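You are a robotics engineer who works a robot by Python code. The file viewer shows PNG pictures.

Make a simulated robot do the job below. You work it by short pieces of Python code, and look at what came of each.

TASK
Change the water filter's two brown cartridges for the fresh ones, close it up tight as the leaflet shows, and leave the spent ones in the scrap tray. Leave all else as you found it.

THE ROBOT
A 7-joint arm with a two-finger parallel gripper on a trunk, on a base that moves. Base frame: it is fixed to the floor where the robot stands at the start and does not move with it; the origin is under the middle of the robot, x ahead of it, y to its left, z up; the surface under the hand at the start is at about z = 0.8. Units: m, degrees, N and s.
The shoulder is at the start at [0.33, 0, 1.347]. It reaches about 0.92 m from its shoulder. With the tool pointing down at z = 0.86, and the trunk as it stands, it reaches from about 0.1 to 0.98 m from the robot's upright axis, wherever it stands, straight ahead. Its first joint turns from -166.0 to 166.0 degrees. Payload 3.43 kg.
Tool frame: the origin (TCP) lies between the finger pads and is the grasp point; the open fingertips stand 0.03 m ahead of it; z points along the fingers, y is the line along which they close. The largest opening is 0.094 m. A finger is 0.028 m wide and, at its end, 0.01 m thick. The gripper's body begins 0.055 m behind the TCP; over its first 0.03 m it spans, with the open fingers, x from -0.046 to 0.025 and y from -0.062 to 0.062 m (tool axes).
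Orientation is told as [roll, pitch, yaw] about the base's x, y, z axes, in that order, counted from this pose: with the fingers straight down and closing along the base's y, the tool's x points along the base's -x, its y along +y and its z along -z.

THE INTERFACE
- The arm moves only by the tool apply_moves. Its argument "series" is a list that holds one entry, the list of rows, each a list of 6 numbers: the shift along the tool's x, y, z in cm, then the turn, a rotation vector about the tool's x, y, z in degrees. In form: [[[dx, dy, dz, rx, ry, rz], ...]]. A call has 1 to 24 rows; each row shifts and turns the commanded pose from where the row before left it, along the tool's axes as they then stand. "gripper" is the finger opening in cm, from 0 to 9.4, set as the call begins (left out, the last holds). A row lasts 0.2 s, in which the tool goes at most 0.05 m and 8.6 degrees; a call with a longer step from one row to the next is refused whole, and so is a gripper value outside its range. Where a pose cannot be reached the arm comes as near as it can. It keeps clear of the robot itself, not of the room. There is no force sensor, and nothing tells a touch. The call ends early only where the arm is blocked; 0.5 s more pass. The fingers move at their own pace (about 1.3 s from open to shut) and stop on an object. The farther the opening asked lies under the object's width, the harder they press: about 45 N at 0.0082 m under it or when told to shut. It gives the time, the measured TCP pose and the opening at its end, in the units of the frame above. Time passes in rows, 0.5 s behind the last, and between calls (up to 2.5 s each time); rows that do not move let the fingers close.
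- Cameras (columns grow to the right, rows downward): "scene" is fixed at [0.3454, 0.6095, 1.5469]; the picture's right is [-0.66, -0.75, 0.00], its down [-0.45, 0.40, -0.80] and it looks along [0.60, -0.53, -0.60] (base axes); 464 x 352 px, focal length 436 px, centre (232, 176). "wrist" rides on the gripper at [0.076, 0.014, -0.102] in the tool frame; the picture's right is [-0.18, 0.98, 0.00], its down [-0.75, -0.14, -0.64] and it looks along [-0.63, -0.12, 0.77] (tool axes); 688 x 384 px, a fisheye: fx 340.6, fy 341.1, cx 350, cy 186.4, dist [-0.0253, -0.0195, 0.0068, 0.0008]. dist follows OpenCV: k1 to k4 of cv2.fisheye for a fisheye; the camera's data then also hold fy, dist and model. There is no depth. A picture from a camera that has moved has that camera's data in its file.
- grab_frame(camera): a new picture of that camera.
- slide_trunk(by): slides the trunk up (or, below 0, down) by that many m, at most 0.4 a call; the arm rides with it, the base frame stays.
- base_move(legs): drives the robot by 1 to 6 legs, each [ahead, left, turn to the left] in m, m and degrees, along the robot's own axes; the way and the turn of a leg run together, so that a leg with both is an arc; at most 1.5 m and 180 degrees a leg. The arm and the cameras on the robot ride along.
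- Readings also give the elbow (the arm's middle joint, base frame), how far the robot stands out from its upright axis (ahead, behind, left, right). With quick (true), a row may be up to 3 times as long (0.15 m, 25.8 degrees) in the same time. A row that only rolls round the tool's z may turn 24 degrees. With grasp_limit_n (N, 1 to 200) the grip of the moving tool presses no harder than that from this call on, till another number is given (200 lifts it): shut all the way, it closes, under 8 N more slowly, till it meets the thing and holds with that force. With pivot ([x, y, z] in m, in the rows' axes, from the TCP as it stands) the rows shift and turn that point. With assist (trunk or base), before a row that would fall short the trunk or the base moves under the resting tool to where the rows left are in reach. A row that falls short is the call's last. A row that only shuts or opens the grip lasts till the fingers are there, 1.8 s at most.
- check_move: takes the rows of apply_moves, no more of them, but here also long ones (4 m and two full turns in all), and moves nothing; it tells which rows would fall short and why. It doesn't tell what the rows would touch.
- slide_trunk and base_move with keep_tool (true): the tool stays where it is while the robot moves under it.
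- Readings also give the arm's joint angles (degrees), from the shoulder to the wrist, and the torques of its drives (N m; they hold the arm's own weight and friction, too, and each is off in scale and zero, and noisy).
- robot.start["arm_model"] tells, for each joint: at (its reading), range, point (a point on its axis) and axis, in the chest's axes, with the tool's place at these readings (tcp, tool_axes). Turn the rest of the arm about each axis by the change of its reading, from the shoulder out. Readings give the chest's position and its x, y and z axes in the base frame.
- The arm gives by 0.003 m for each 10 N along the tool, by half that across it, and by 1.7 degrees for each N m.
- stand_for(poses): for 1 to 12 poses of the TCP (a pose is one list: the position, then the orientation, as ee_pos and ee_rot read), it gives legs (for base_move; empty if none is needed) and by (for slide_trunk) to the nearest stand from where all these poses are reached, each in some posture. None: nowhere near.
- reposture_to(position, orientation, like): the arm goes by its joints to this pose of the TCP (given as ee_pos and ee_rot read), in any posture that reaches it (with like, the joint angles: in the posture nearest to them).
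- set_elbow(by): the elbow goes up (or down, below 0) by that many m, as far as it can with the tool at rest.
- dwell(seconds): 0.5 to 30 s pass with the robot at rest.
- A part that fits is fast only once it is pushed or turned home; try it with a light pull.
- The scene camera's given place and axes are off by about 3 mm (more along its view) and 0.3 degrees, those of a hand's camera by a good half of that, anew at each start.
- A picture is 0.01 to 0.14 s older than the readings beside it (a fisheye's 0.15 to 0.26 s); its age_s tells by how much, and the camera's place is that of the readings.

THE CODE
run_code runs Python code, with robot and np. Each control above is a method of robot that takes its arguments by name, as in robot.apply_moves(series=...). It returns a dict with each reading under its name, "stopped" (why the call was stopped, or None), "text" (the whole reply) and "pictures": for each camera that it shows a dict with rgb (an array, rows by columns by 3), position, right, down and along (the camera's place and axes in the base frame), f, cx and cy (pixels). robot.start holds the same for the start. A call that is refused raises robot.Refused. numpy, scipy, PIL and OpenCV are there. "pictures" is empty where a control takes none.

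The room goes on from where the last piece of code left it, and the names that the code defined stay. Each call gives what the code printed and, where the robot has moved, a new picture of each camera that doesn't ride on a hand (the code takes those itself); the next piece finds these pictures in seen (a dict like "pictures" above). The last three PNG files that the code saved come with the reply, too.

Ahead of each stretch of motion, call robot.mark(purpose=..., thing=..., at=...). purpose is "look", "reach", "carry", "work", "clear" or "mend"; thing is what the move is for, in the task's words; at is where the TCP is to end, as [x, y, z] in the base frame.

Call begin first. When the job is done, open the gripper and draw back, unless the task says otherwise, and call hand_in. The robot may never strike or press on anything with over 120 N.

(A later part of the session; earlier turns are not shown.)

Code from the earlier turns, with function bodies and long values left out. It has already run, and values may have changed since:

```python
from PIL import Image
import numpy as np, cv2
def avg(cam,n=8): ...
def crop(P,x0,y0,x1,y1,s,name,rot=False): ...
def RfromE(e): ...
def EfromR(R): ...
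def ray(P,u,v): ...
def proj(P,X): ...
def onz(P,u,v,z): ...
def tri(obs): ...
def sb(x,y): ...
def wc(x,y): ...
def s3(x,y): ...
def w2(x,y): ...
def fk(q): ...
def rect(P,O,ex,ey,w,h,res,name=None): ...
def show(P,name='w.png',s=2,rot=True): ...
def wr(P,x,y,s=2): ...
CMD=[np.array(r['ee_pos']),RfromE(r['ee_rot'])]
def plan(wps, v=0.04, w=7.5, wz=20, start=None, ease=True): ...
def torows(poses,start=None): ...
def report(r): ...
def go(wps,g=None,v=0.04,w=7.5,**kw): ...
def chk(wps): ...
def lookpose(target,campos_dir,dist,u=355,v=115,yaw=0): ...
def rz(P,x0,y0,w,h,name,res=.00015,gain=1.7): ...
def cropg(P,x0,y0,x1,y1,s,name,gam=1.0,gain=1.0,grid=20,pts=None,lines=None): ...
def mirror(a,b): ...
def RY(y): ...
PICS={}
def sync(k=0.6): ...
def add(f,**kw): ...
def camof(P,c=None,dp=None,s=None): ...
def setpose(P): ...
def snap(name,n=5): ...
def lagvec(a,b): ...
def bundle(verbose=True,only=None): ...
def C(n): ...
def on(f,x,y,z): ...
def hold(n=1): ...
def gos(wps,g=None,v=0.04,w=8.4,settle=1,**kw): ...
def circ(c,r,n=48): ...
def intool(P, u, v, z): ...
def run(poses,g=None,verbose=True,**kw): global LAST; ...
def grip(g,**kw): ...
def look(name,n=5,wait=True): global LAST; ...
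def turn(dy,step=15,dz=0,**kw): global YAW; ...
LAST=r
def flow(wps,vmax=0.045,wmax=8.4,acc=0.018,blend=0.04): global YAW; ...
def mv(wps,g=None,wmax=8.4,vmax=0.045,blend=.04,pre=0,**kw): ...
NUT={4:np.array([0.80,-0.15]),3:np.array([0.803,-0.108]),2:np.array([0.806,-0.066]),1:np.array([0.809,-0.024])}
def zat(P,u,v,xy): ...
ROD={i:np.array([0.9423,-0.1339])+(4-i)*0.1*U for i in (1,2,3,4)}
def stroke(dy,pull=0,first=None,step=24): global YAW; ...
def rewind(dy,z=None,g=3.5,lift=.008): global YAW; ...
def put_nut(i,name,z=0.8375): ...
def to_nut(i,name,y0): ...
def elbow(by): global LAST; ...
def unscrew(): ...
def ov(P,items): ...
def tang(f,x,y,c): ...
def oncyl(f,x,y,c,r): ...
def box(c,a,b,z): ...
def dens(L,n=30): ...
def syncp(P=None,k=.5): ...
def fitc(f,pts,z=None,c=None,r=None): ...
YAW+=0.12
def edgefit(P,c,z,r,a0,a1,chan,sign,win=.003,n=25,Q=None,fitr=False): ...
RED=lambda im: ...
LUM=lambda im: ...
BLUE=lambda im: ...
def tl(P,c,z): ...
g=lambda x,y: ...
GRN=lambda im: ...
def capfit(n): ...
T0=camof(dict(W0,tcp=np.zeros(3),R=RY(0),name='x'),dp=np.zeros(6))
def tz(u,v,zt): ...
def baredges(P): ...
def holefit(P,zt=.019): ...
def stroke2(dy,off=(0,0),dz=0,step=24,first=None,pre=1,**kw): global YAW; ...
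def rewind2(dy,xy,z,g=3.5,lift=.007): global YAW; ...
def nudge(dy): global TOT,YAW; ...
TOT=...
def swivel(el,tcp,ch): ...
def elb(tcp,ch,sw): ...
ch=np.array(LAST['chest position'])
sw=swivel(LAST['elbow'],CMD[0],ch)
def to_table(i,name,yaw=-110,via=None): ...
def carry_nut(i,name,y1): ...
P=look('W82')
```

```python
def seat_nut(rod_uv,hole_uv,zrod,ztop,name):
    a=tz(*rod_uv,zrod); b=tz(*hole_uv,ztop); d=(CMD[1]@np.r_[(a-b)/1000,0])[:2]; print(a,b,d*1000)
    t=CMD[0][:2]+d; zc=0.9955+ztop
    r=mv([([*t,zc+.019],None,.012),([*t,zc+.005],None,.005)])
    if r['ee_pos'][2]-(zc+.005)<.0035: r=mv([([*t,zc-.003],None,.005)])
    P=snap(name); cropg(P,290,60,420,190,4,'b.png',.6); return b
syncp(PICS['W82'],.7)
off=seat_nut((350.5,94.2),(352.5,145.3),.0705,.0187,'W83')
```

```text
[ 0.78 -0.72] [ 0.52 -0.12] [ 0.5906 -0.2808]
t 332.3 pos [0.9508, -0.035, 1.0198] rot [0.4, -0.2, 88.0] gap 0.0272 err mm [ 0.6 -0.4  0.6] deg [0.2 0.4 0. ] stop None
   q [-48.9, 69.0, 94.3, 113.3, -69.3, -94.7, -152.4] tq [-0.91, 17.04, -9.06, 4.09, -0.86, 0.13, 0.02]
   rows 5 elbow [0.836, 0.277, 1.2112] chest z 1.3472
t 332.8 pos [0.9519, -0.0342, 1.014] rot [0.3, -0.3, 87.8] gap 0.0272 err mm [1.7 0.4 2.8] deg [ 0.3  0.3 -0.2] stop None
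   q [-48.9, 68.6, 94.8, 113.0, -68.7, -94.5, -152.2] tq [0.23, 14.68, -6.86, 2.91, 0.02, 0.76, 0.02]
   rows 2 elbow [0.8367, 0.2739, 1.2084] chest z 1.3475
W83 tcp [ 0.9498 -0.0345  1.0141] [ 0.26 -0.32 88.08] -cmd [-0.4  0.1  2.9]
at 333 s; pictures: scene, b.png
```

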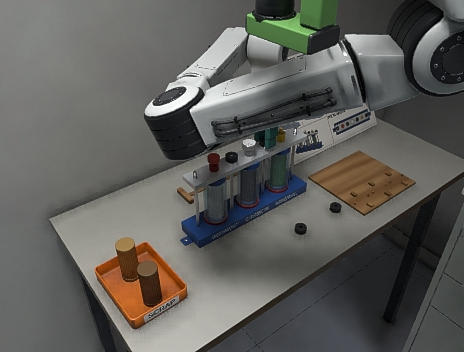

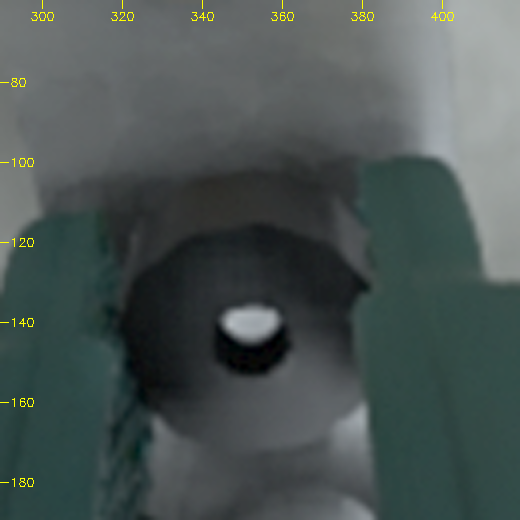

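```python
def screw_on(off,name,tag,back=210):
    global TOT
    robot.mark(purpose='work',thing=name,at=[*CMD[0][:2],1.010])
    cax=stroke2(-330,off=off,dz=.0015,first=12,pre=0); ax=cax[:2]
    P=snap(tag+'a'); cropg(P,290,60,420,190,4,'a.png',.6)
    for z in (1.0132,1.012):
        if LAST['stopped']: return
        rewind2(330,ax,z); stroke2(-330)
    if LAST['stopped']: return
    rewind2(back,ax,1.0108); stroke2(-126,step=18); TOT=990+126
    lag,t7=0,LAST['joint torques'][6]; g0=LAST['finger_gap']
    for k in range(7):
        if t7>.5 or lag>1.2: break
        lag,t7=nudge(-12)
    P=look(tag+'b'); cropg(P,290,60,420,190,4,'b.png',.6); print(LAST['joint torques'],LAST['ee_rot'],LAST['finger_gap'])
screw_on(off,'inner right nut','N3')
```

```text
t 336.2 pos [0.9503, -0.0344, 1.0137] rot [0.0, -0.3, 118.2] gap 0.0272 err mm [0.4 0.4 2.1] deg [0.3 0.1 0.2] stop None
   q [-40.9, 91.3, 115.3, 111.3, -81.6, -66.3, 169.9] tq [0.25, 18.47, -8.71, 1.28, -0.29, 0.91, -0.02]
N3a tcp [ 0.9495 -0.0344  1.0131] [  0.02  -0.35 118.32] -cmd [-0.4  0.3  1.5]
t 340.1 pos [0.9516, -0.0348, 1.0119] rot [0.1, 0.3, 88.3] gap 0.0352 err mm [ 1.3  0.4 -1.3] deg [-0.3  0.1  0.3] stop None
   q [-50.8, 58.9, 90.4, 112.5, -61.0, -100.9, -147.2] tq [-0.65, 16.41, -7.91, 5.55, -1.04, 0.02, -0.04]
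t 344.2 pos [0.9504, -0.0352, 1.0108] rot [-0.1, -0.1, 117.7] gap 0.0268 err mm [ 0.1 -0.  -1.3] deg [ 0.1 -0.  -0.3] stop None
   q [-40.4, 90.5, 116.6, 110.5, -80.4, -65.1, 170.1] tq [-0.89, 20.06, -10.3, 1.69, -0.59, 0.52, -0.02]
t 348.1 pos [0.9507, -0.035, 1.0108] rot [0.2, 0.1, 88.3] gap 0.035 err mm [ 0.4  0.2 -1.2] deg [-0.1  0.2  0.3] stop None
   q [-51.6, 55.2, 89.4, 112.1, -57.7, -102.9, -144.9] tq [-0.89, 16.07, -7.73, 5.8, -0.85, 0.05, 0.01]
t 352.0 pos [0.9494, -0.0349, 1.0085] rot [-0.1, -0.1, 118.3] gap 0.027 err mm [-0.9  0.3 -2.4] deg [ 0.1 -0.   0.3] stop None
   q [-40.0, 90.5, 117.4, 110.1, -80.4, -64.3, 169.5] tq [0.39, 20.23, -9.33, 1.35, -0.27, 0.65, -0.04]
t 354.9 pos [0.9517, -0.0353, 1.0095] rot [0.1, 0.1, -31.9] gap 0.0349 err mm [ 1.4 -0.1 -1.3] deg [0.1 0.  0.1] stop None
   q [-46.9, 74.7, 103.9, 110.7, -70.7, -83.0, -35.0] tq [-0.81, 18.14, -9.13, 4.1, -0.86, -0.13, -0.08]
t 357.5 pos [0.949, -0.035, 1.0096] rot [-0.1, -0.5, -157.5] gap 0.0272 err mm [-1.3  0.2 -0.8] deg [-0.1  0.5  0.5] stop None
   q [-42.5, 86.4, 113.2, 110.4, -78.5, -69.8, 86.9] tq [0.32, 20.45, -9.44, 0.24, 1.04, 0.64, 0.21]
tot 1128 yaw -170.0 lag 0.6 t7 0.19 gap 0.0272 dz -0.9 None
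tot 1140 yaw -182.0 lag 0.7 t7 0.26 gap 0.0272 dz -0.6 None
tot 1152 yaw -194.0 lag 0.9 t7 0.31 gap 0.0272 dz -0.6 None
tot 1164 yaw -206.0 lag 0.7 t7 0.32 gap 0.0272 dz -1.0 None
tot 1176 yaw -218.0 lag 0.6 t7 0.44 gap 0.0272 dz -1.0 None
tot 1188 yaw -230.0 lag 0.6 t7 0.45 gap 0.0272 dz -0.7 None
tot 1200 yaw -242.0 lag 1.0 t7 0.45 gap 0.0273 dz -0.7 None
N3b tcp [ 0.9485 -0.0327  1.0106] [  0.26  -0.97 118.53] -cmd [-1.8  2.5  0.3]
[1.9, 18.21, -10.21, 1.83, -0.23, 1.7, 0.37] [0.2, -0.8, 118.3] 0.0273
at 362 s; pictures: scene, a.png, b.png
```

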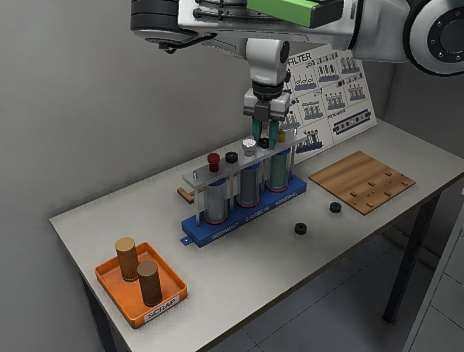

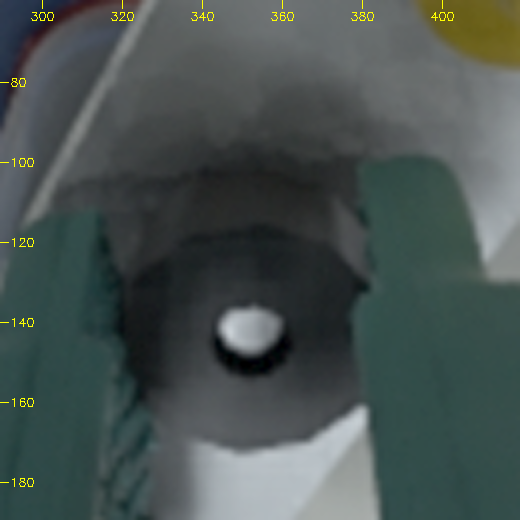

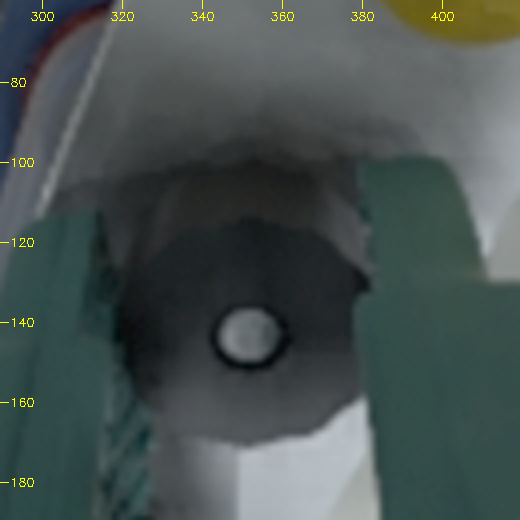

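```python
def tiles(names,name,box=(332,125,372,165),s=8,gam=.55):
    ims=[]
    for n in names:
        a=PICS[n]['rgb'][box[1]:box[3],box[0]:box[2]].astype(np.float32)/255
        im=cv2.resize((np.clip(a,0,1)**gam*255).astype(np.uint8),None,fx=s,fy=s,interpolation=cv2.INTER_CUBIC); cv2.putText(im,n,(5,18),0,.6,(255,255,0),1); ims.append(im)
    while len(ims)%4: ims.append(ims[0]*0)
    Image.fromarray(np.vstack([np.hstack(ims[i:i+4]) for i in range(0,len(ims),4)])).save(name)
tiles(['W7','W8','W9','W12','W17','W22','W25','W18','W78','W79','W80','N3b'],'a.png')
tiles(['W17','N3b','W22','W80'],'b.png',box=(310,90,395,180),s=4,gam=.4)
```

```text
at 362 s; pictures: a.png, b.png
```

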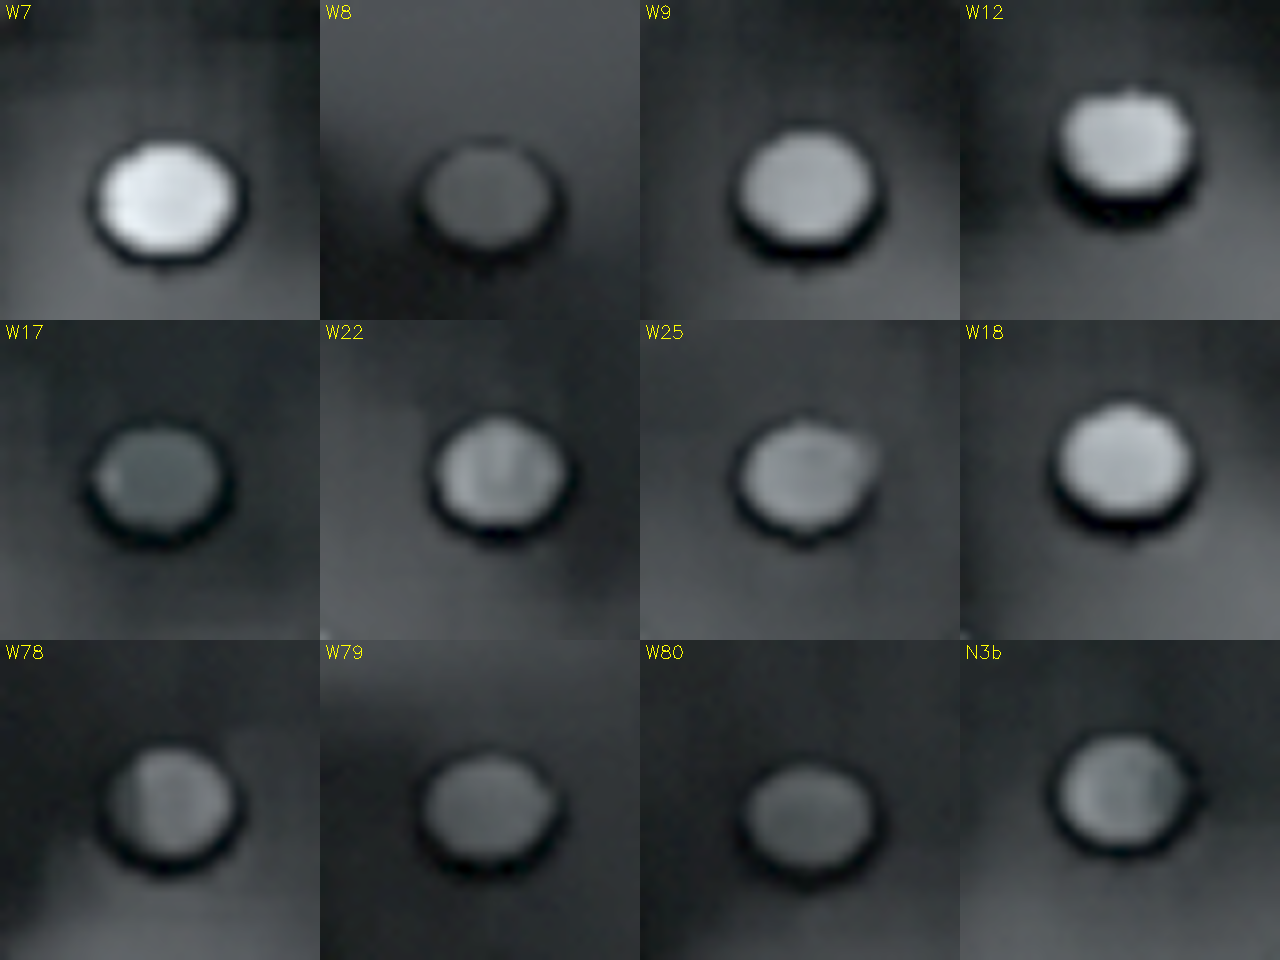

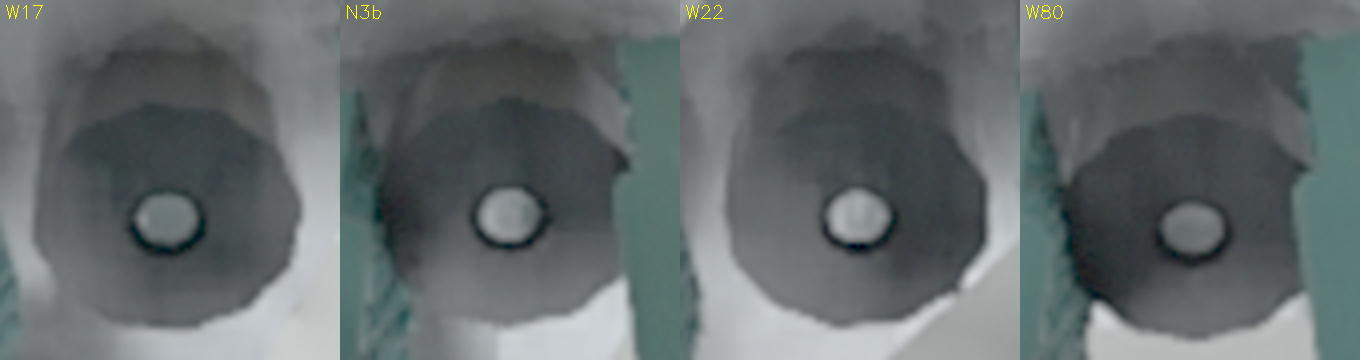

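```python
def unroll(n,zt,cx=None):
    P=PICS[n]; im=P['rgb'].astype(np.float32)
    xs,ys=np.meshgrid(np.linspace(-.019,.019,380),np.linspace(-.019,.019,380))
    X=np.stack([ys,xs,np.full_like(xs,-zt)],-1).reshape(-1,3)
    uv=proj(T0,X).reshape(380,380,2).astype(np.float32); o=cv2.remap(im,uv[...,0],uv[...,1],cv2.INTER_CUBIC)
    o=(np.clip(o/255,0,1)**.45*255).astype(np.uint8); cv2.line(o,(190,0),(190,380),(255,0,255),1); cv2.putText(o,n,(5,18),0,.6,(255,255,0),1); return o
Image.fromarray(np.vstack([np.hstack([unroll(n,.0185) for n in ('W78','W79','W80')]),np.hstack([unroll(n,.0185) for n in ('W83','N3a','N3b')])])).save('a.png')
```

```text
at 362 s; pictures: a.png
```

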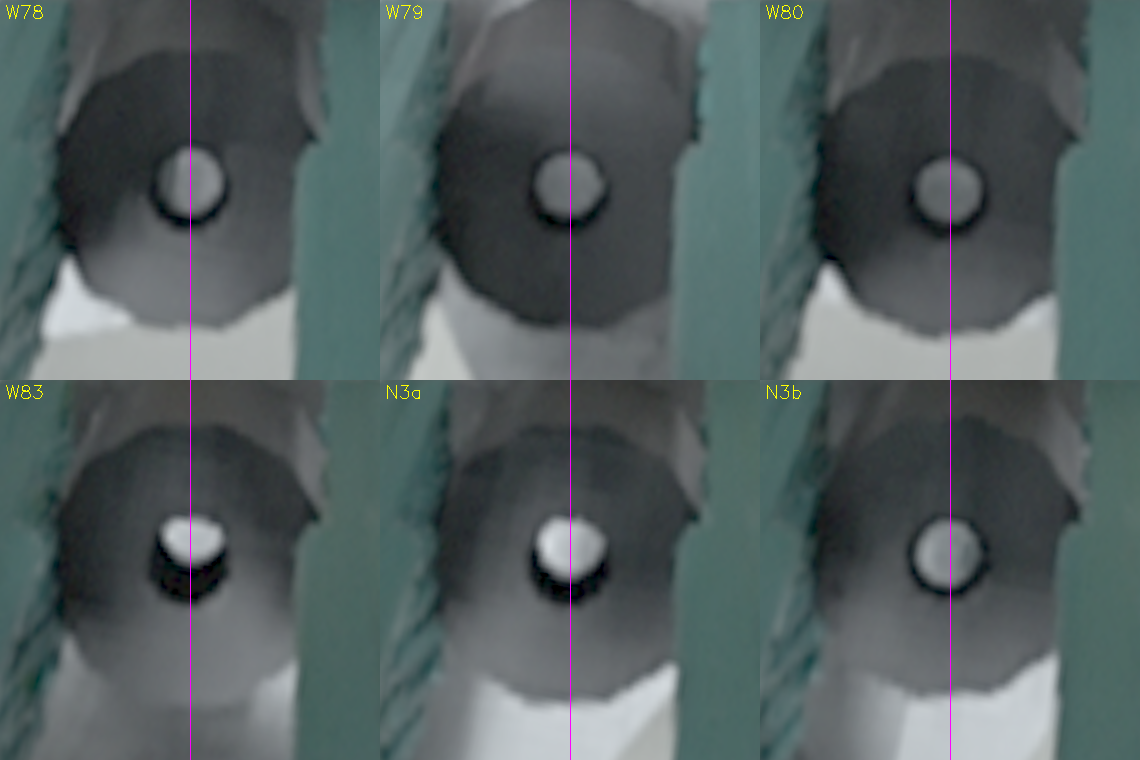

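```python
ax=CMD[0][:2]+[-.0003,.001]
rewind2(115,ax,1.0095); grip(0)
P=snap('N3c'); TOT=1200
for k in range(2): nudge(-8)
P=look('N3d')
Image.fromarray(np.hstack([unroll(n,.0185) for n in ('N3c','N3d')])).save('a.png'); print(LAST['joint torques'])
```

```text
t 364.2 pos [0.9512, -0.0354, 1.0079] rot [0.1, 0.0, -126.9] gap 0.0351 err mm [ 1.2 -1.2 -1.6] deg [-0.1 -0.1  0.1] stop None
   q [-43.7, 84.1, 111.1, 110.6, -76.5, -72.4, 56.8] tq [-0.29, 19.0, -8.84, 3.4, -0.75, -0.11, 0.02]
t 365.0 pos [0.9507, -0.0349, 1.0076] rot [-0.1, 0.0, -126.9] gap 0.0277 err mm [ 0.7 -0.7 -1.9] deg [0.1 0.1 0.1] stop None
   q [-43.6, 84.2, 111.2, 110.6, -76.6, -72.5, 56.8] tq [0.44, 18.33, -10.3, 3.33, -0.95, 0.52, -0.1]
N3c tcp [ 0.9514 -0.0343  1.0051] [  -0.13   -0.01 -126.74] -cmd [ 1.4 -0.2 -4.4]
tot 1208 yaw -135.0 lag 0.9 t7 0.33 gap 0.0277 dz -2.2 None
tot 1216 yaw -143.0 lag 0.5 t7 0.08 gap 0.0275 dz -2.1 None
N3d tcp [ 0.9493 -0.0356  1.0082] [  -0.2    -0.21 -142.78] -cmd [-0.7 -1.4 -1.3]
[-1.31, 19.71, -10.81, 1.98, -0.19, 0.57, 0.04]
at 367 s; pictures: scene, a.png
```

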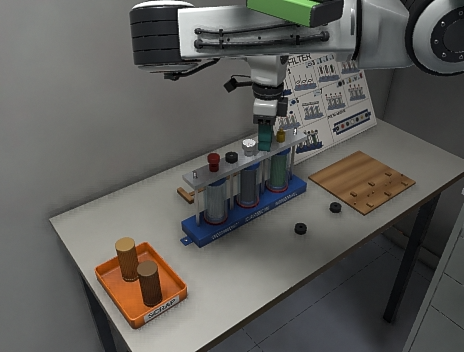

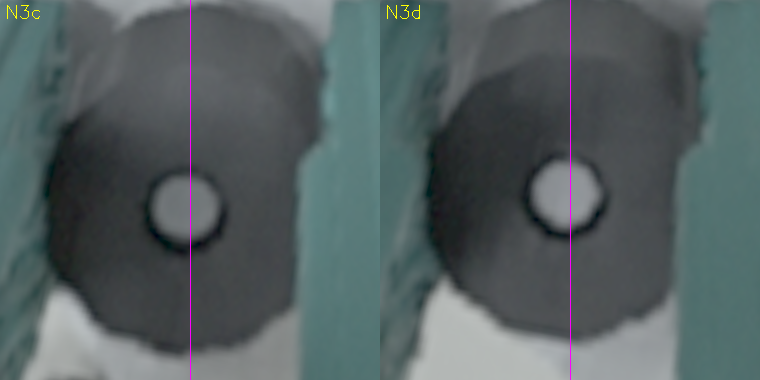

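```python
ims=[]
for k in range(5):
    nudge(-6); P=snap('N3e%d'%k,3); ims.append(unroll('N3e%d'%k,.0175))
ims.append(ims[0]*0)
Image.fromarray(np.vstack([np.hstack(ims[:3]),np.hstack(ims[3:])])).save('a.png')
```

```text
tot 1222 yaw -149.0 lag 0.6 t7 0.35 gap 0.0271 dz -2.0 None
N3e0 tcp [ 0.9505 -0.0349  1.0089] [  -0.36   -0.34 -148.24] -cmd [ 0.5 -0.7 -0.6]
tot 1228 yaw -155.0 lag 0.9 t7 0.5 gap 0.0271 dz -2.0 None
N3e1 tcp [ 0.9511 -0.0346  1.007 ] [  -0.21   -0.33 -153.99] -cmd [ 1.1 -0.4 -2.5]
tot 1234 yaw -161.0 lag 1.0 t7 0.53 gap 0.0271 dz -2.0 None
N3e2 tcp [ 0.9511 -0.0345  1.0081] [  -0.26   -0.48 -159.83] -cmd [ 1.1 -0.4 -1.4]
tot 1240 yaw -167.0 lag 1.1 t7 0.61 gap 0.0272 dz -2.1 None
N3e3 tcp [ 0.9508 -0.034   1.0069] [  -0.     -0.31 -165.85] -cmd [ 0.9  0.1 -2.6]
tot 1246 yaw -173.0 lag 1.0 t7 0.32 gap 0.0275 dz -2.4 None
N3e4 tcp [ 0.9521 -0.0348  1.0081] [   0.02   -0.36 -171.9 ] -cmd [ 2.1 -0.6 -1.4]
at 370 s; pictures: scene, a.png
```

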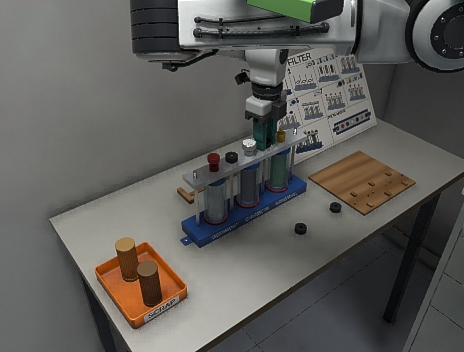

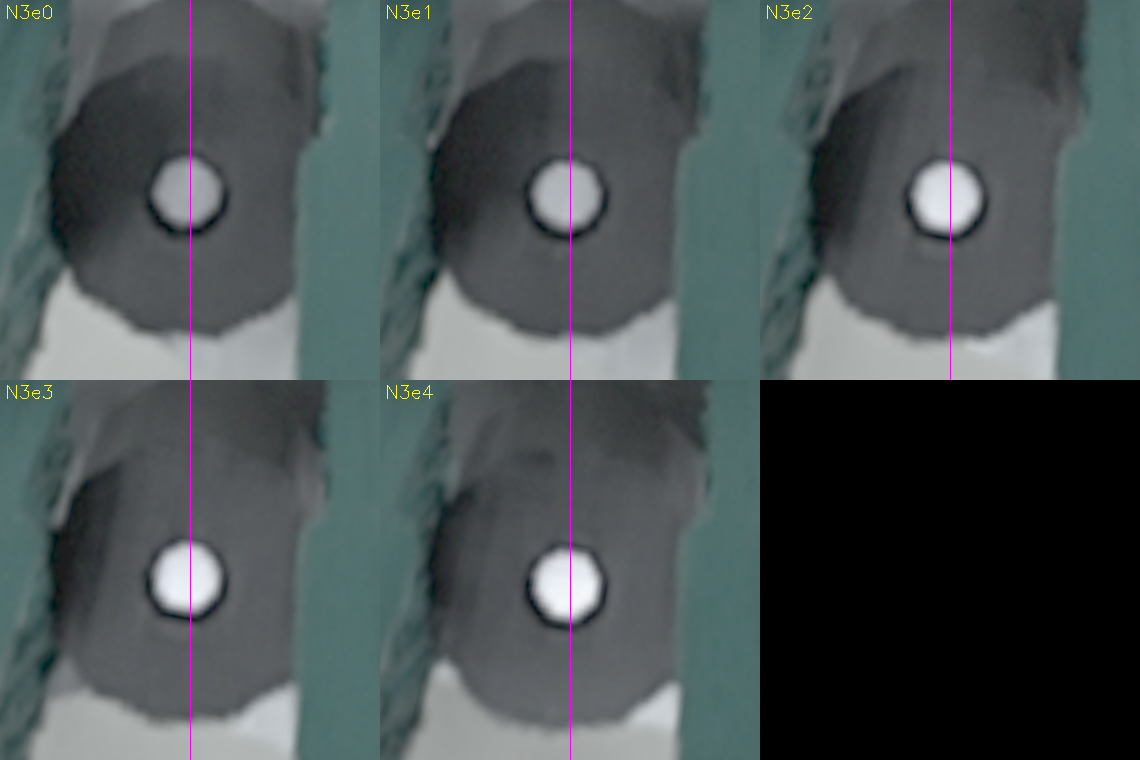

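```python
CMD[0]=CMD[0]+[.0006,-.0003,-.0017]
S=avg('scene',6); S['name']='S'; cropg(S,280,185,380,250,6,'c.png',.8,lines=ov(S,[(NUT[i],.8175,.0146) for i in (1,4)]))
to_table(1,'outer left nut',yaw=-100)
P=look('W84'); f=cropg(P,270,60,450,240,4,'a.png',.6)
```

```text
t 371.2 pos [0.9515, -0.0356, 1.007] rot [-0.1, -0.3, -173.2] gap 0.0355 err mm [ 0.9 -1.1 -0.8] deg [ 0.1  0.3 -0.2] stop None
   q [-41.8, 86.8, 114.7, 109.6, -78.3, -68.2, 102.3] tq [-0.37, 18.9, -8.74, 2.69, -0.73, 0.01, -0.07]
t 373.8 pos [0.8078, -0.023, 0.8756] rot [-0.1, -0.2, -100.1] gap 0.0355 err mm [-1.2  1.   0.6] deg [-0.2  0.1 -0.1] stop None
   q [-54.6, 64.7, 128.7, 119.4, -47.5, -73.4, 19.7] tq [-0.56, 14.35, -6.21, 6.68, -1.02, -0.12, -0.01]
[0.7918, 0.2889, 1.1989]
t 374.8 pos [0.8081, -0.0233, 0.8382] rot [-0.1, -0.2, -100.1] gap 0.0438 err mm [-0.9  0.7  1.7] deg [-0.2  0.1 -0.1] stop None
   q [-54.3, 62.6, 131.0, 115.0, -45.5, -70.4, 20.9] tq [-1.44, 13.8, -6.16, 7.0, -0.79, 0.01, -0.01]
   rows 3 elbow [0.7915, 0.2804, 1.1771] chest z 1.3694
W84 tcp [ 0.8094 -0.0216  0.8372] [ -0.05  -0.31 -99.78] -cmd [0.4 2.4 0.7]
at 375 s; pictures: scene, c.png, a.png
```

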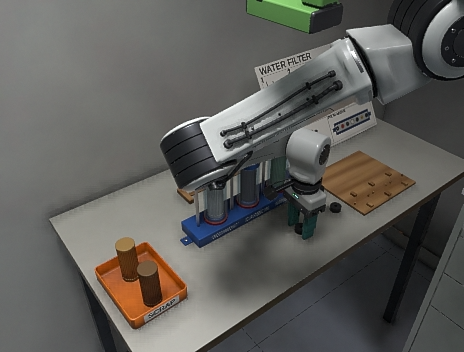

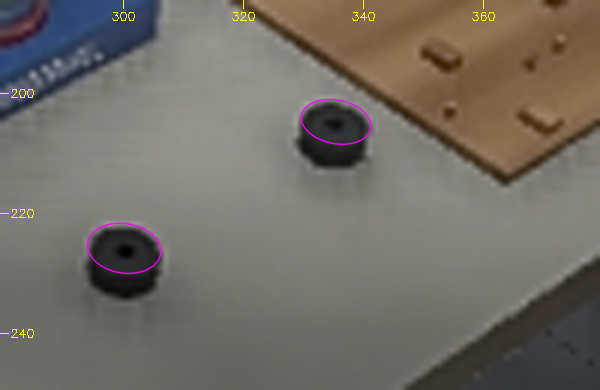

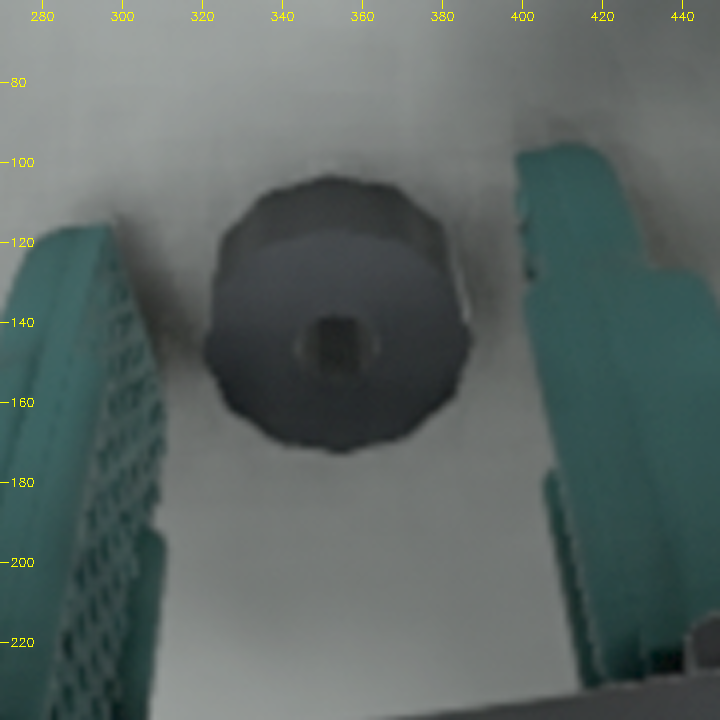

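```python
syncp(PICS['W84'],.6); zg=CMD[0][2]; print(zg)
carry_nut(1,'outer left nut',126)
P=look('W85'); f=cropg(P,290,60,420,190,7,'a.png',.5,lines=ov(P,[(ROD[1],.9905,.003)]),grid=10)
```

```text
0.8373174418474679
t 376.5 pos [0.8089, -0.0239, 0.8381] rot [-0.1, -0.2, -100.1] gap 0.0271 err mm [-0.  -0.8  0.8] deg [-0.2  0.1 -0.1] stop None
   q [-54.3, 62.6, 130.9, 115.1, -45.4, -70.5, 20.8] tq [-0.69, 13.06, -6.0, 6.35, -0.88, -0.01, -0.06]
t 379.9 pos [0.9664, 0.1658, 1.0609] rot [0.1, 0.0, 126.1] gap 0.0271 err mm [ 0.7  0.6 -1.1] deg [-0.1  0.1  0.1] stop None
   q [-75.5, 65.5, 86.3, 109.3, -67.7, -101.2, -157.1] tq [-0.75, 17.96, -8.45, 4.46, -0.87, 0.05, -0.01]
   rows 15 elbow [0.7012, 0.3575, 1.2181] chest z 1.3694
W85 tcp [0.9655 0.1645 1.0621] [  0.11  -0.11 126.27] -cmd [-0.3 -0.7  0.1]
at 380 s; pictures: scene, a.png
```

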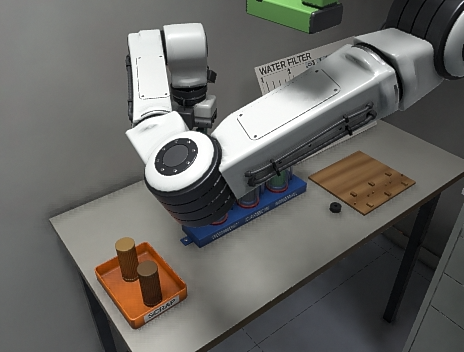

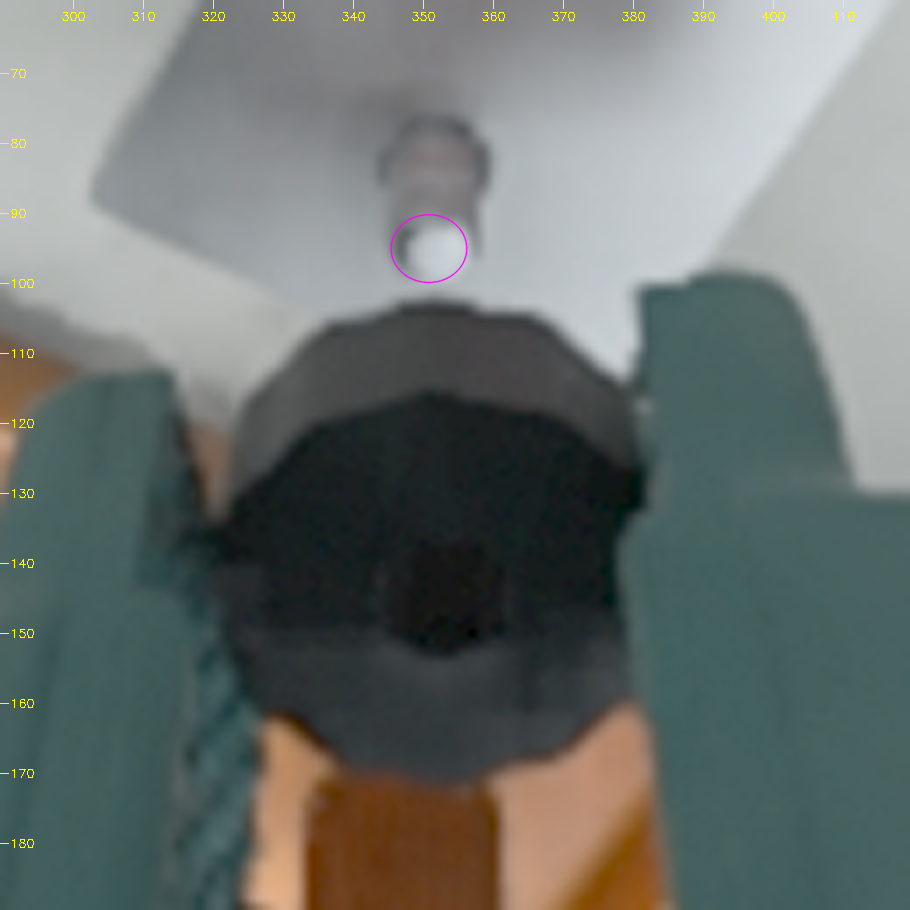

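```python
off=seat_nut((351.7,95.3),(352.8,145.4),.071,.0203,'W86')
print(LAST['ee_pos'][2]-CMD[0][2])
def screw_on(off,name,tag,back=240):
    global TOT
    robot.mark(purpose='work',thing=name,at=[*CMD[0][:2],1.010])
    cax=stroke2(-330,off=off,dz=.0015,first=12,pre=0); ax=cax[:2]
    P=snap(tag+'a')
    for z in (1.0132,1.012):
        if LAST['stopped']: return
        rewind2(330,ax,z); stroke2(-330)
    if LAST['stopped']: return
    rewind2(back,ax,1.0105); stroke2(-144,step=18); TOT=990+144
    lag,t7=0,LAST['joint torques'][6]; g0=LAST['finger_gap']
    for k in range(6):
        if t7>.48 or lag>1.2 or LAST['finger_gap']>g0+.00025: break
        lag,t7=nudge(-15)
    P=look(tag+'b'); print(LAST['joint torques'],LAST['ee_rot'],LAST['finger_gap'])
    Image.fromarray(np.hstack([unroll(n,.0185) for n in (tag+'a',tag+'b')])).save('a.png')
if 0.001<LAST['ee_pos'][2]-CMD[0][2]<0.0055 and LAST['ee_pos'][2]<1.018: screw_on(off,'outer left nut','N1')
```

```text
[-0.23 -0.23] [-0.58 -0.18] [ 0.2462 -0.2538]
t 381.7 pos [0.9663, 0.1651, 1.0191] rot [0.0, -0.1, 126.0] gap 0.0271 err mm [ 0.3  0.2 -1.7] deg [ 0.1  0.1 -0. ] stop None
   q [-76.3, 62.8, 89.1, 107.7, -64.2, -98.9, -155.3] tq [-0.91, 17.77, -9.05, 4.82, -0.86, 0.08, 0.04]
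   rows 5 elbow [0.6943, 0.3513, 1.1921] chest z 1.3601
t 382.3 pos [0.9662, 0.1644, 1.0157] rot [-0.1, -0.1, 126.0] gap 0.0271 err mm [ 0.2 -0.5  2.9] deg [ 0.1 -0.  -0. ] stop None
   q [-76.4, 62.4, 89.5, 107.5, -63.6, -98.6, -155.1] tq [0.19, 14.49, -5.44, 3.83, -0.51, -0.01, -0.03]
   rows 2 elbow [0.6965, 0.3505, 1.1923] chest z 1.3604
W86 tcp [0.9649 0.1652 1.0158] [  0.2   -0.15 126.17] -cmd [-1.1  0.3  3. ]
0.0028999999999999027
t 385.8 pos [0.9665, 0.1638, 1.015] rot [0.1, -0.1, 156.3] gap 0.0271 err mm [ 0.3 -1.3  1.8] deg [-0.1  0.1  0.3] stop None
   q [-72.0, 82.9, 106.5, 106.3, -78.3, -76.4, 167.0] tq [-0.05, 18.56, -7.7, 1.85, -0.45, 0.29, 0.03]
N1a tcp [0.9666 0.1646 1.0151] [  0.01  -0.16 156.37] -cmd [ 0.4 -0.5  2. ]
t 389.4 pos [0.9664, 0.1643, 1.0127] rot [0.2, 0.0, 126.2] gap 0.0355 err mm [ 0.6 -1.2 -0.5] deg [-0.1  0.2  0.2] stop None
   q [-76.9, 57.0, 85.5, 107.6, -59.4, -103.2, -152.0] tq [-0.69, 16.67, -8.34, 5.16, -0.85, -0.07, -0.12]
t 393.3 pos [0.9673, 0.1649, 1.0096] rot [0.0, 0.1, 156.1] gap 0.0273 err mm [ 1.5 -0.6 -2.5] deg [-0.  -0.1  0.1] stop None
   q [-71.9, 83.4, 107.3, 106.3, -78.5, -75.4, 167.0] tq [-0.17, 18.78, -8.55, 2.7, -1.0, 0.11, -0.09]
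t 397.2 pos [0.9674, 0.1647, 1.0097] rot [0.3, 0.0, 126.2] gap 0.0351 err mm [ 1.6 -0.8 -2.3] deg [-0.2  0.2  0.2] stop None
   q [-76.9, 58.4, 87.0, 107.3, -60.5, -101.6, -152.8] tq [-1.05, 17.31, -8.27, 5.77, -0.95, 0.03, -0.02]
t 401.0 pos [0.9676, 0.164, 1.0097] rot [-0.1, 0.2, 156.1] gap 0.0274 err mm [ 1.8 -1.5 -1.2] deg [ 0.  -0.2  0.1] stop None
   q [-71.6, 84.0, 107.9, 106.3, -78.8, -74.7, 166.8] tq [-0.33, 18.88, -9.02, 3.62, -0.97, 0.06, 0.01]
t 403.9 pos [0.9674, 0.1643, 1.0096] rot [-0.1, 0.0, 36.4] gap 0.0351 err mm [ 1.6 -1.2 -0.9] deg [-0.1 -0.1  0.4] stop None
   q [-77.1, 57.9, 86.8, 107.5, -59.9, -101.8, -62.7] tq [-1.01, 17.19, -8.34, 5.43, -0.91, 0.01, 0.0]
t 406.6 pos [0.9647, 0.165, 1.0076] rot [0.0, 0.0, -107.7] gap 0.0272 err mm [-1.1 -0.5 -2.4] deg [0.  0.  0.3] stop None
   q [-73.8, 76.7, 102.4, 106.2, -73.5, -82.1, 72.7] tq [-0.1, 18.77, -9.05, 4.01, -0.85, 0.11, 0.23]
tot 1149 yaw -123.0 lag 0.4 t7 0.22 gap 0.0272 dz -2.5 None
tot 1164 yaw -138.0 lag 0.7 t7 0.24 gap 0.0272 dz -2.5 None
tot 1179 yaw -153.0 lag 0.5 t7 0.26 gap 0.0272 dz -2.5 None
tot 1194 yaw -168.0 lag 0.7 t7 0.32 gap 0.0272 dz -2.6 None
tot 1209 yaw -183.0 lag 0.6 t7 0.34 gap 0.0272 dz -2.6 None
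tot 1224 yaw -198.0 lag 0.9 t7 0.51 gap 0.0272 dz -2.6 None
N1b tcp [0.9657 0.1637 1.0084] [  0.03   0.02 162.71] -cmd [-0.1 -1.8 -1.6]
[-0.32, 19.85, -9.3, 3.02, -0.62, -0.07, 0.22] [-0.1, 0.0, 162.6] 0.0272
at 411 s; pictures: scene, b.png, a.png
```

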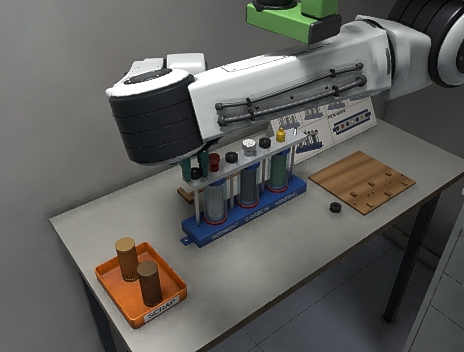

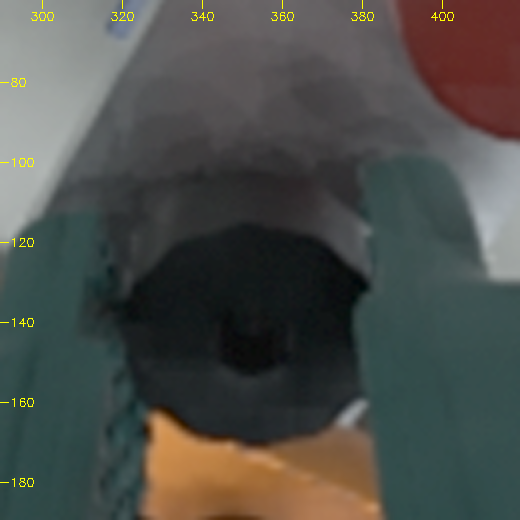

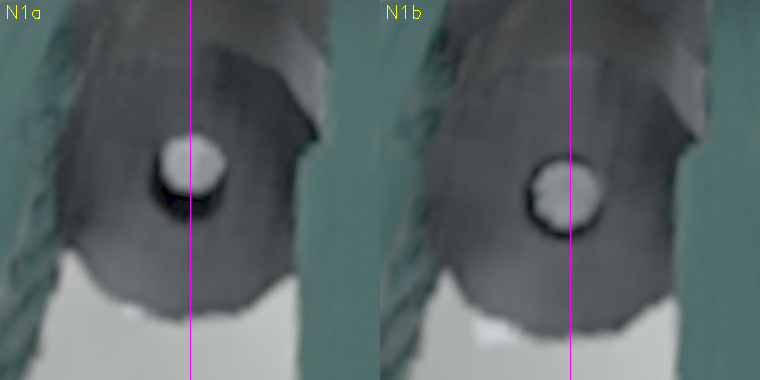

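```python
CMD[0]=CMD[0]+[0,-.0005,-.002]
rewind2(92,CMD[0][:2],1.009); grip(0); g0=LAST['finger_gap']
P=snap('N1c',3); ims=[unroll('N1c',.018)]
for k in range(7):
    lag,t7=nudge(-12); P=snap('N1d%d'%k,3); ims.append(unroll('N1d%d'%k,.018))
    if t7>.58 or LAST['finger_gap']>max(g0,.0272)+.00015: break
while len(ims)%4: ims.append(ims[0]*0)
Image.fromarray(np.vstack([np.hstack(ims[i:i+4]) for i in range(0,len(ims),4)])).save('a.png')
```

```text
t 412.3 pos [0.9648, 0.1653, 1.0081] rot [0.0, -0.3, -105.8] gap 0.0353 err mm [-1.   0.3 -0.9] deg [-0.3  0.1  0.2] stop None
   q [-74.4, 75.0, 100.9, 106.2, -72.8, -84.0, 71.6] tq [-0.87, 19.42, -9.27, 4.25, -0.9, -0.1, -0.06]
t 413.3 pos [0.9658, 0.165, 1.0098] rot [0.0, -0.3, -105.8] gap 0.027 err mm [ 0.  -0.   0.8] deg [-0.3  0.1  0.2] stop None
   q [-74.4, 75.1, 100.8, 106.2, -72.9, -84.1, 71.6] tq [-1.32, 18.4, -9.19, 3.78, -0.68, 0.28, -0.08]
N1c tcp [0.9671 0.1649 1.0097] [   0.03   -0.32 -105.59] -cmd [ 1.3 -0.1  0.7]
tot 1236 yaw -118.0 lag 1.0 t7 0.46 gap 0.027 dz 0.7 None
N1d0 tcp [0.9658 0.165  1.0082] [   0.06   -0.33 -116.94] -cmd [ 0.   0.  -0.8]
tot 1248 yaw -130.0 lag 1.2 t7 0.45 gap 0.027 dz 0.7 None
N1d1 tcp [0.9671 0.1654 1.0097] [   0.01   -0.4  -128.63] -cmd [1.3 0.4 0.7]
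tot 1260 yaw -142.0 lag 0.9 t7 0.43 gap 0.0279 dz 0.6 None
N1d2 tcp [0.966  0.164  1.0091] [  -0.05   -0.29 -140.93] -cmd [ 0.2 -1.   0.1]
at 415 s; pictures: scene, a.png
```

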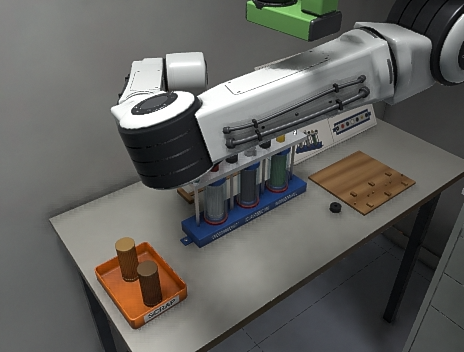

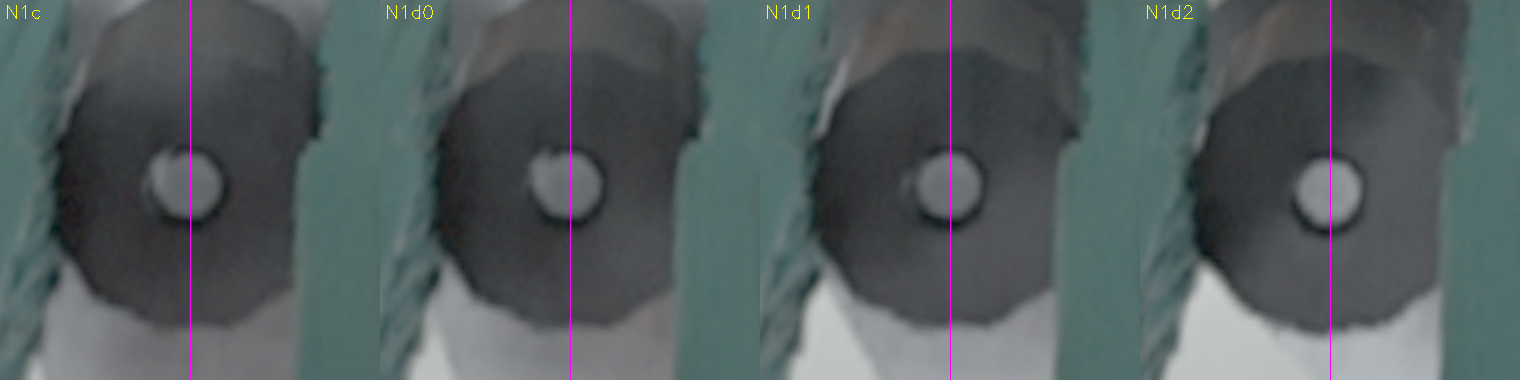

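```python
robot.mark(purpose='clear',thing='outer left nut',at=(CMD[0]+[0,0,.045]).tolist())
grip(3.6); syncp(None,.4); p=CMD[0].copy()
robot.mark(purpose='reach',thing='inner left nut',at=[*ROD[2],1.0095])
mv([([p[0],p[1],1.062],None,.025),([*ROD[2],1.062],-108),([*ROD[2],1.0095],None,.02)],blend=.02,wmax=15)
P=look('N2c',3); ims=[unroll('N2c',.0185)]
Image.fromarray(ims[0]).resize((760,760)).save('a.png')
```

```text
t 415.9 pos [0.9666, 0.166, 1.0084] rot [-0.1, -0.4, -141.7] gap 0.0359 err mm [ 0.8  1.  -0.6] deg [-0.2  0.4  0.3] stop None
   q [-73.5, 77.9, 103.2, 106.1, -74.8, -81.1, 106.5] tq [-0.76, 19.0, -9.71, 3.12, -0.89, 0.0, 0.0]
t 417.9 pos [0.9583, 0.0652, 1.0102] rot [-0.2, 0.1, -108.0] gap 0.0359 err mm [ 0.4 -0.3  0.7] deg [0.2 0.2 0. ] stop None
   q [-62.8, 73.9, 101.5, 111.4, -70.8, -85.9, 57.0] tq [-0.29, 17.16, -8.79, 4.41, -0.81, -0.04, -0.02]
   rows 7 elbow [0.7764, 0.3387, 1.252] chest z 1.3617
N2c tcp [0.9591 0.0657 1.0095] [  -0.21    0.02 -107.92] -cmd [1.1 0.3 0. ]
at 418 s; pictures: scene, a.png
```

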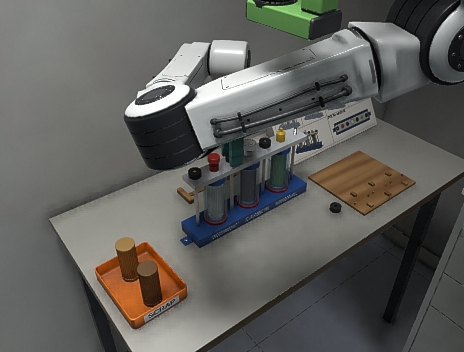

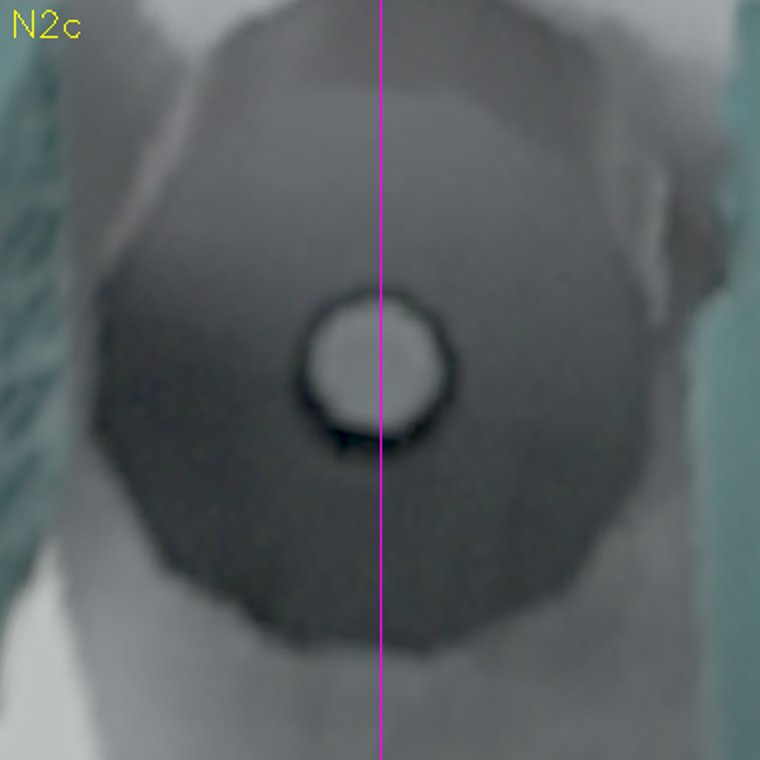

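```python
robot.mark(purpose='work',thing='inner left nut',at=CMD[0].tolist())
grip(0); g0=LAST['finger_gap']; TOT=1143; ims=[]
for k in range(8):
    lag,t7=nudge(-12); P=snap('N2d%d'%k,3); ims.append(unroll('N2d%d'%k,.0185))
    if t7>.6 or LAST['finger_gap']>max(g0,.0272)+.00015: break
while len(ims)%4: ims.append(ims[0]*0)
Image.fromarray(np.vstack([np.hstack(ims[i:i+4]) for i in range(0,len(ims),4)])).save('a.png')
```

```text
t 419.2 pos [0.9581, 0.0649, 1.0106] rot [-0.3, 0.0, -108.1] gap 0.0272 err mm [ 0.2 -0.6  1.1] deg [ 0.1  0.3 -0.1] stop None
   q [-62.7, 73.9, 101.4, 111.4, -70.9, -85.9, 57.0] tq [-1.47, 17.73, -9.26, 3.5, -0.58, 0.17, 0.01]
tot 1155 yaw -120.0 lag 1.4 t7 0.48 gap 0.0275 dz 1.0 None
N2d0 tcp [0.96   0.0652 1.0112] [  -0.07    0.08 -118.47] -cmd [ 2.1 -0.3  1.7]
at 420 s; pictures: scene, a.png
```

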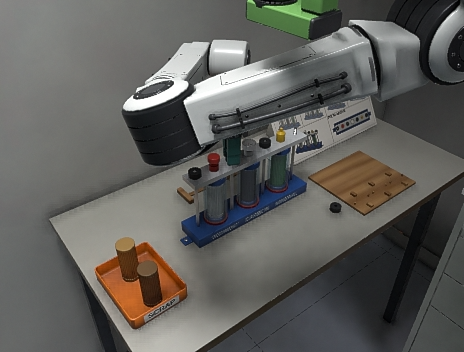

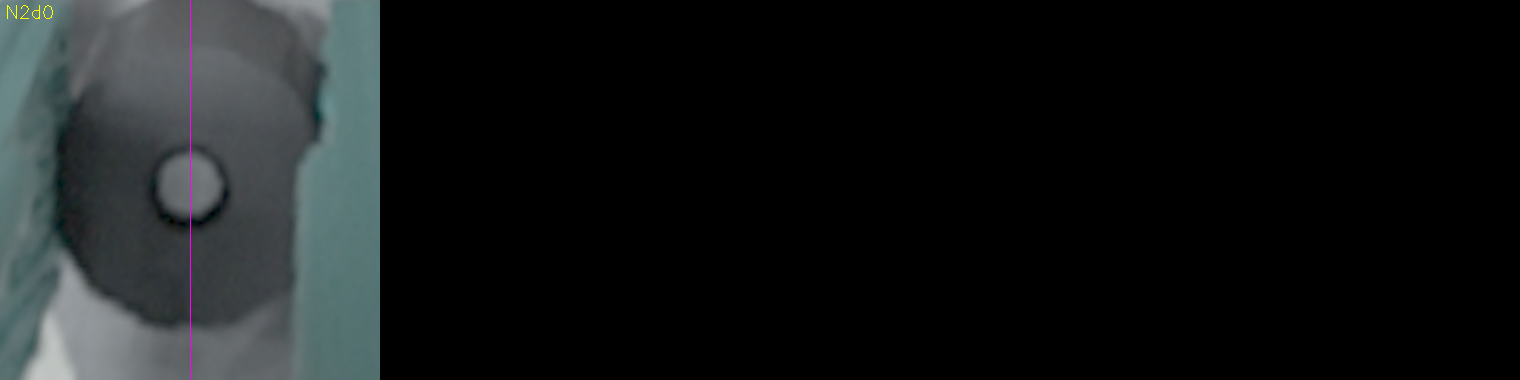

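```python
CMD[0]=CMD[0]+[.0003,-.0002,.0006]
NUT[4]=np.array([0.8005,-0.1497])
to_table(4,'outer right nut',yaw=-100)
P=look('W87'); f=cropg(P,270,60,450,240,4,'a.png',.6)
```

```text
t 420.7 pos [0.9579, 0.0652, 1.0095] rot [-0.1, 0.2, -119.9] gap 0.0353 err mm [-0.3 -0.1 -0.6] deg [ 0.2 -0.   0.1] stop None
   q [-62.4, 75.0, 102.4, 111.5, -71.4, -84.6, 68.1] tq [0.48, 17.97, -9.13, 3.72, -0.84, 0.02, -0.11]
t 423.6 pos [0.8, -0.1494, 0.8755] rot [0.0, 0.1, -100.0] gap 0.0353 err mm [-0.5  0.3  0.5] deg [ 0.1 -0.  -0. ] stop None
   q [-34.8, 54.2, 115.1, 115.9, -47.3, -86.9, 9.4] tq [-0.83, 13.29, -6.87, 6.89, -0.96, -0.05, -0.13]
[0.8419, 0.1794, 1.1244]
t 424.5 pos [0.8009, -0.1501, 0.8358] rot [0.0, 0.1, -100.0] gap 0.0434 err mm [ 0.4 -0.4 -0.7] deg [ 0.1 -0.  -0. ] stop None
   q [-34.9, 52.0, 118.1, 110.6, -44.5, -82.4, 11.3] tq [-0.94, 12.23, -6.23, 7.37, -0.91, -0.03, -0.04]
   rows 3 elbow [0.8304, 0.1737, 1.1073] chest z 1.3525
W87 tcp [ 0.7997 -0.1499  0.8357] [  0.01  -0.06 -99.82] -cmd [-0.8 -0.2 -0.8]
at 425 s; pictures: scene, a.png
```

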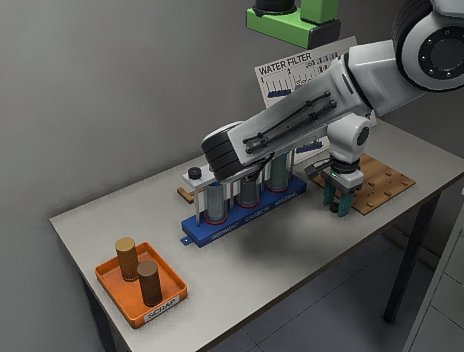

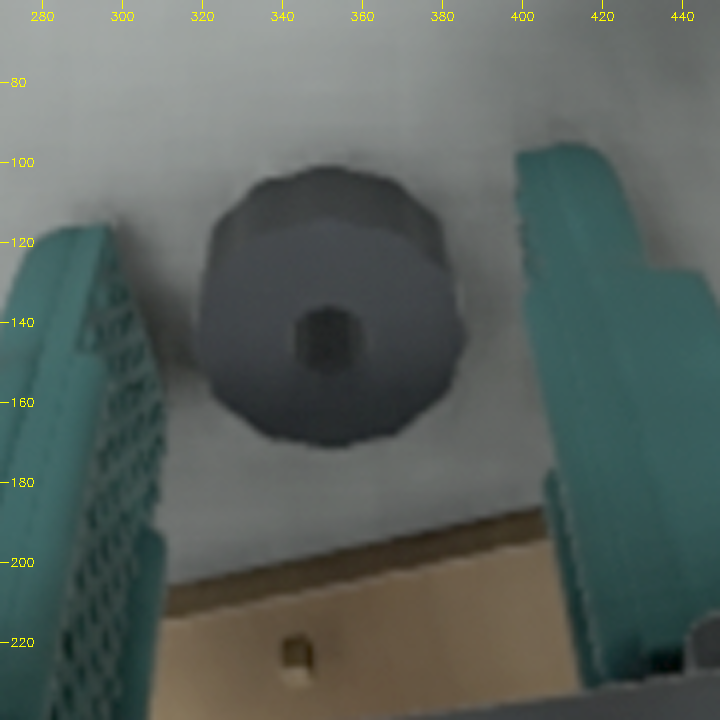

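```python
syncp(PICS['W87'],.6); print(CMD[0])
carry_nut(4,'outer right nut',86)
P=look('W88'); f=cropg(P,290,60,420,190,7,'a.png',.5,lines=ov(P,[(ROD[4],.9905,.003)]),grid=10)
```

```text
[ 0.8004 -0.1499  0.8362]
t 426.4 pos [0.801, -0.1494, 0.8368] rot [0.0, 0.0, -100.0] gap 0.0274 err mm [0.6 0.5 0.6] deg [0. 0. 0.] stop None
   q [-35.0, 52.1, 118.0, 110.6, -44.6, -82.4, 11.3] tq [-0.42, 12.39, -6.57, 6.84, -0.88, -0.08, -0.08]
t 429.4 pos [0.9439, -0.1332, 1.0625] rot [0.3, -0.2, 86.1] gap 0.0274 err mm [1.6 0.7 0.5] deg [0.2 0.3 0.1] stop None
   q [-31.6, 68.6, 86.5, 110.4, -71.0, -100.5, -162.5] tq [-1.4, 18.49, -8.97, 3.61, -0.83, 0.04, -0.02]
   rows 13 elbow [0.8947, 0.1878, 1.2194] chest z 1.3535
W88 tcp [ 0.9437 -0.1336  1.0631] [ 0.34 -0.24 86.11] -cmd [1.4 0.3 1.1]
at 430 s; pictures: scene, a.png
```

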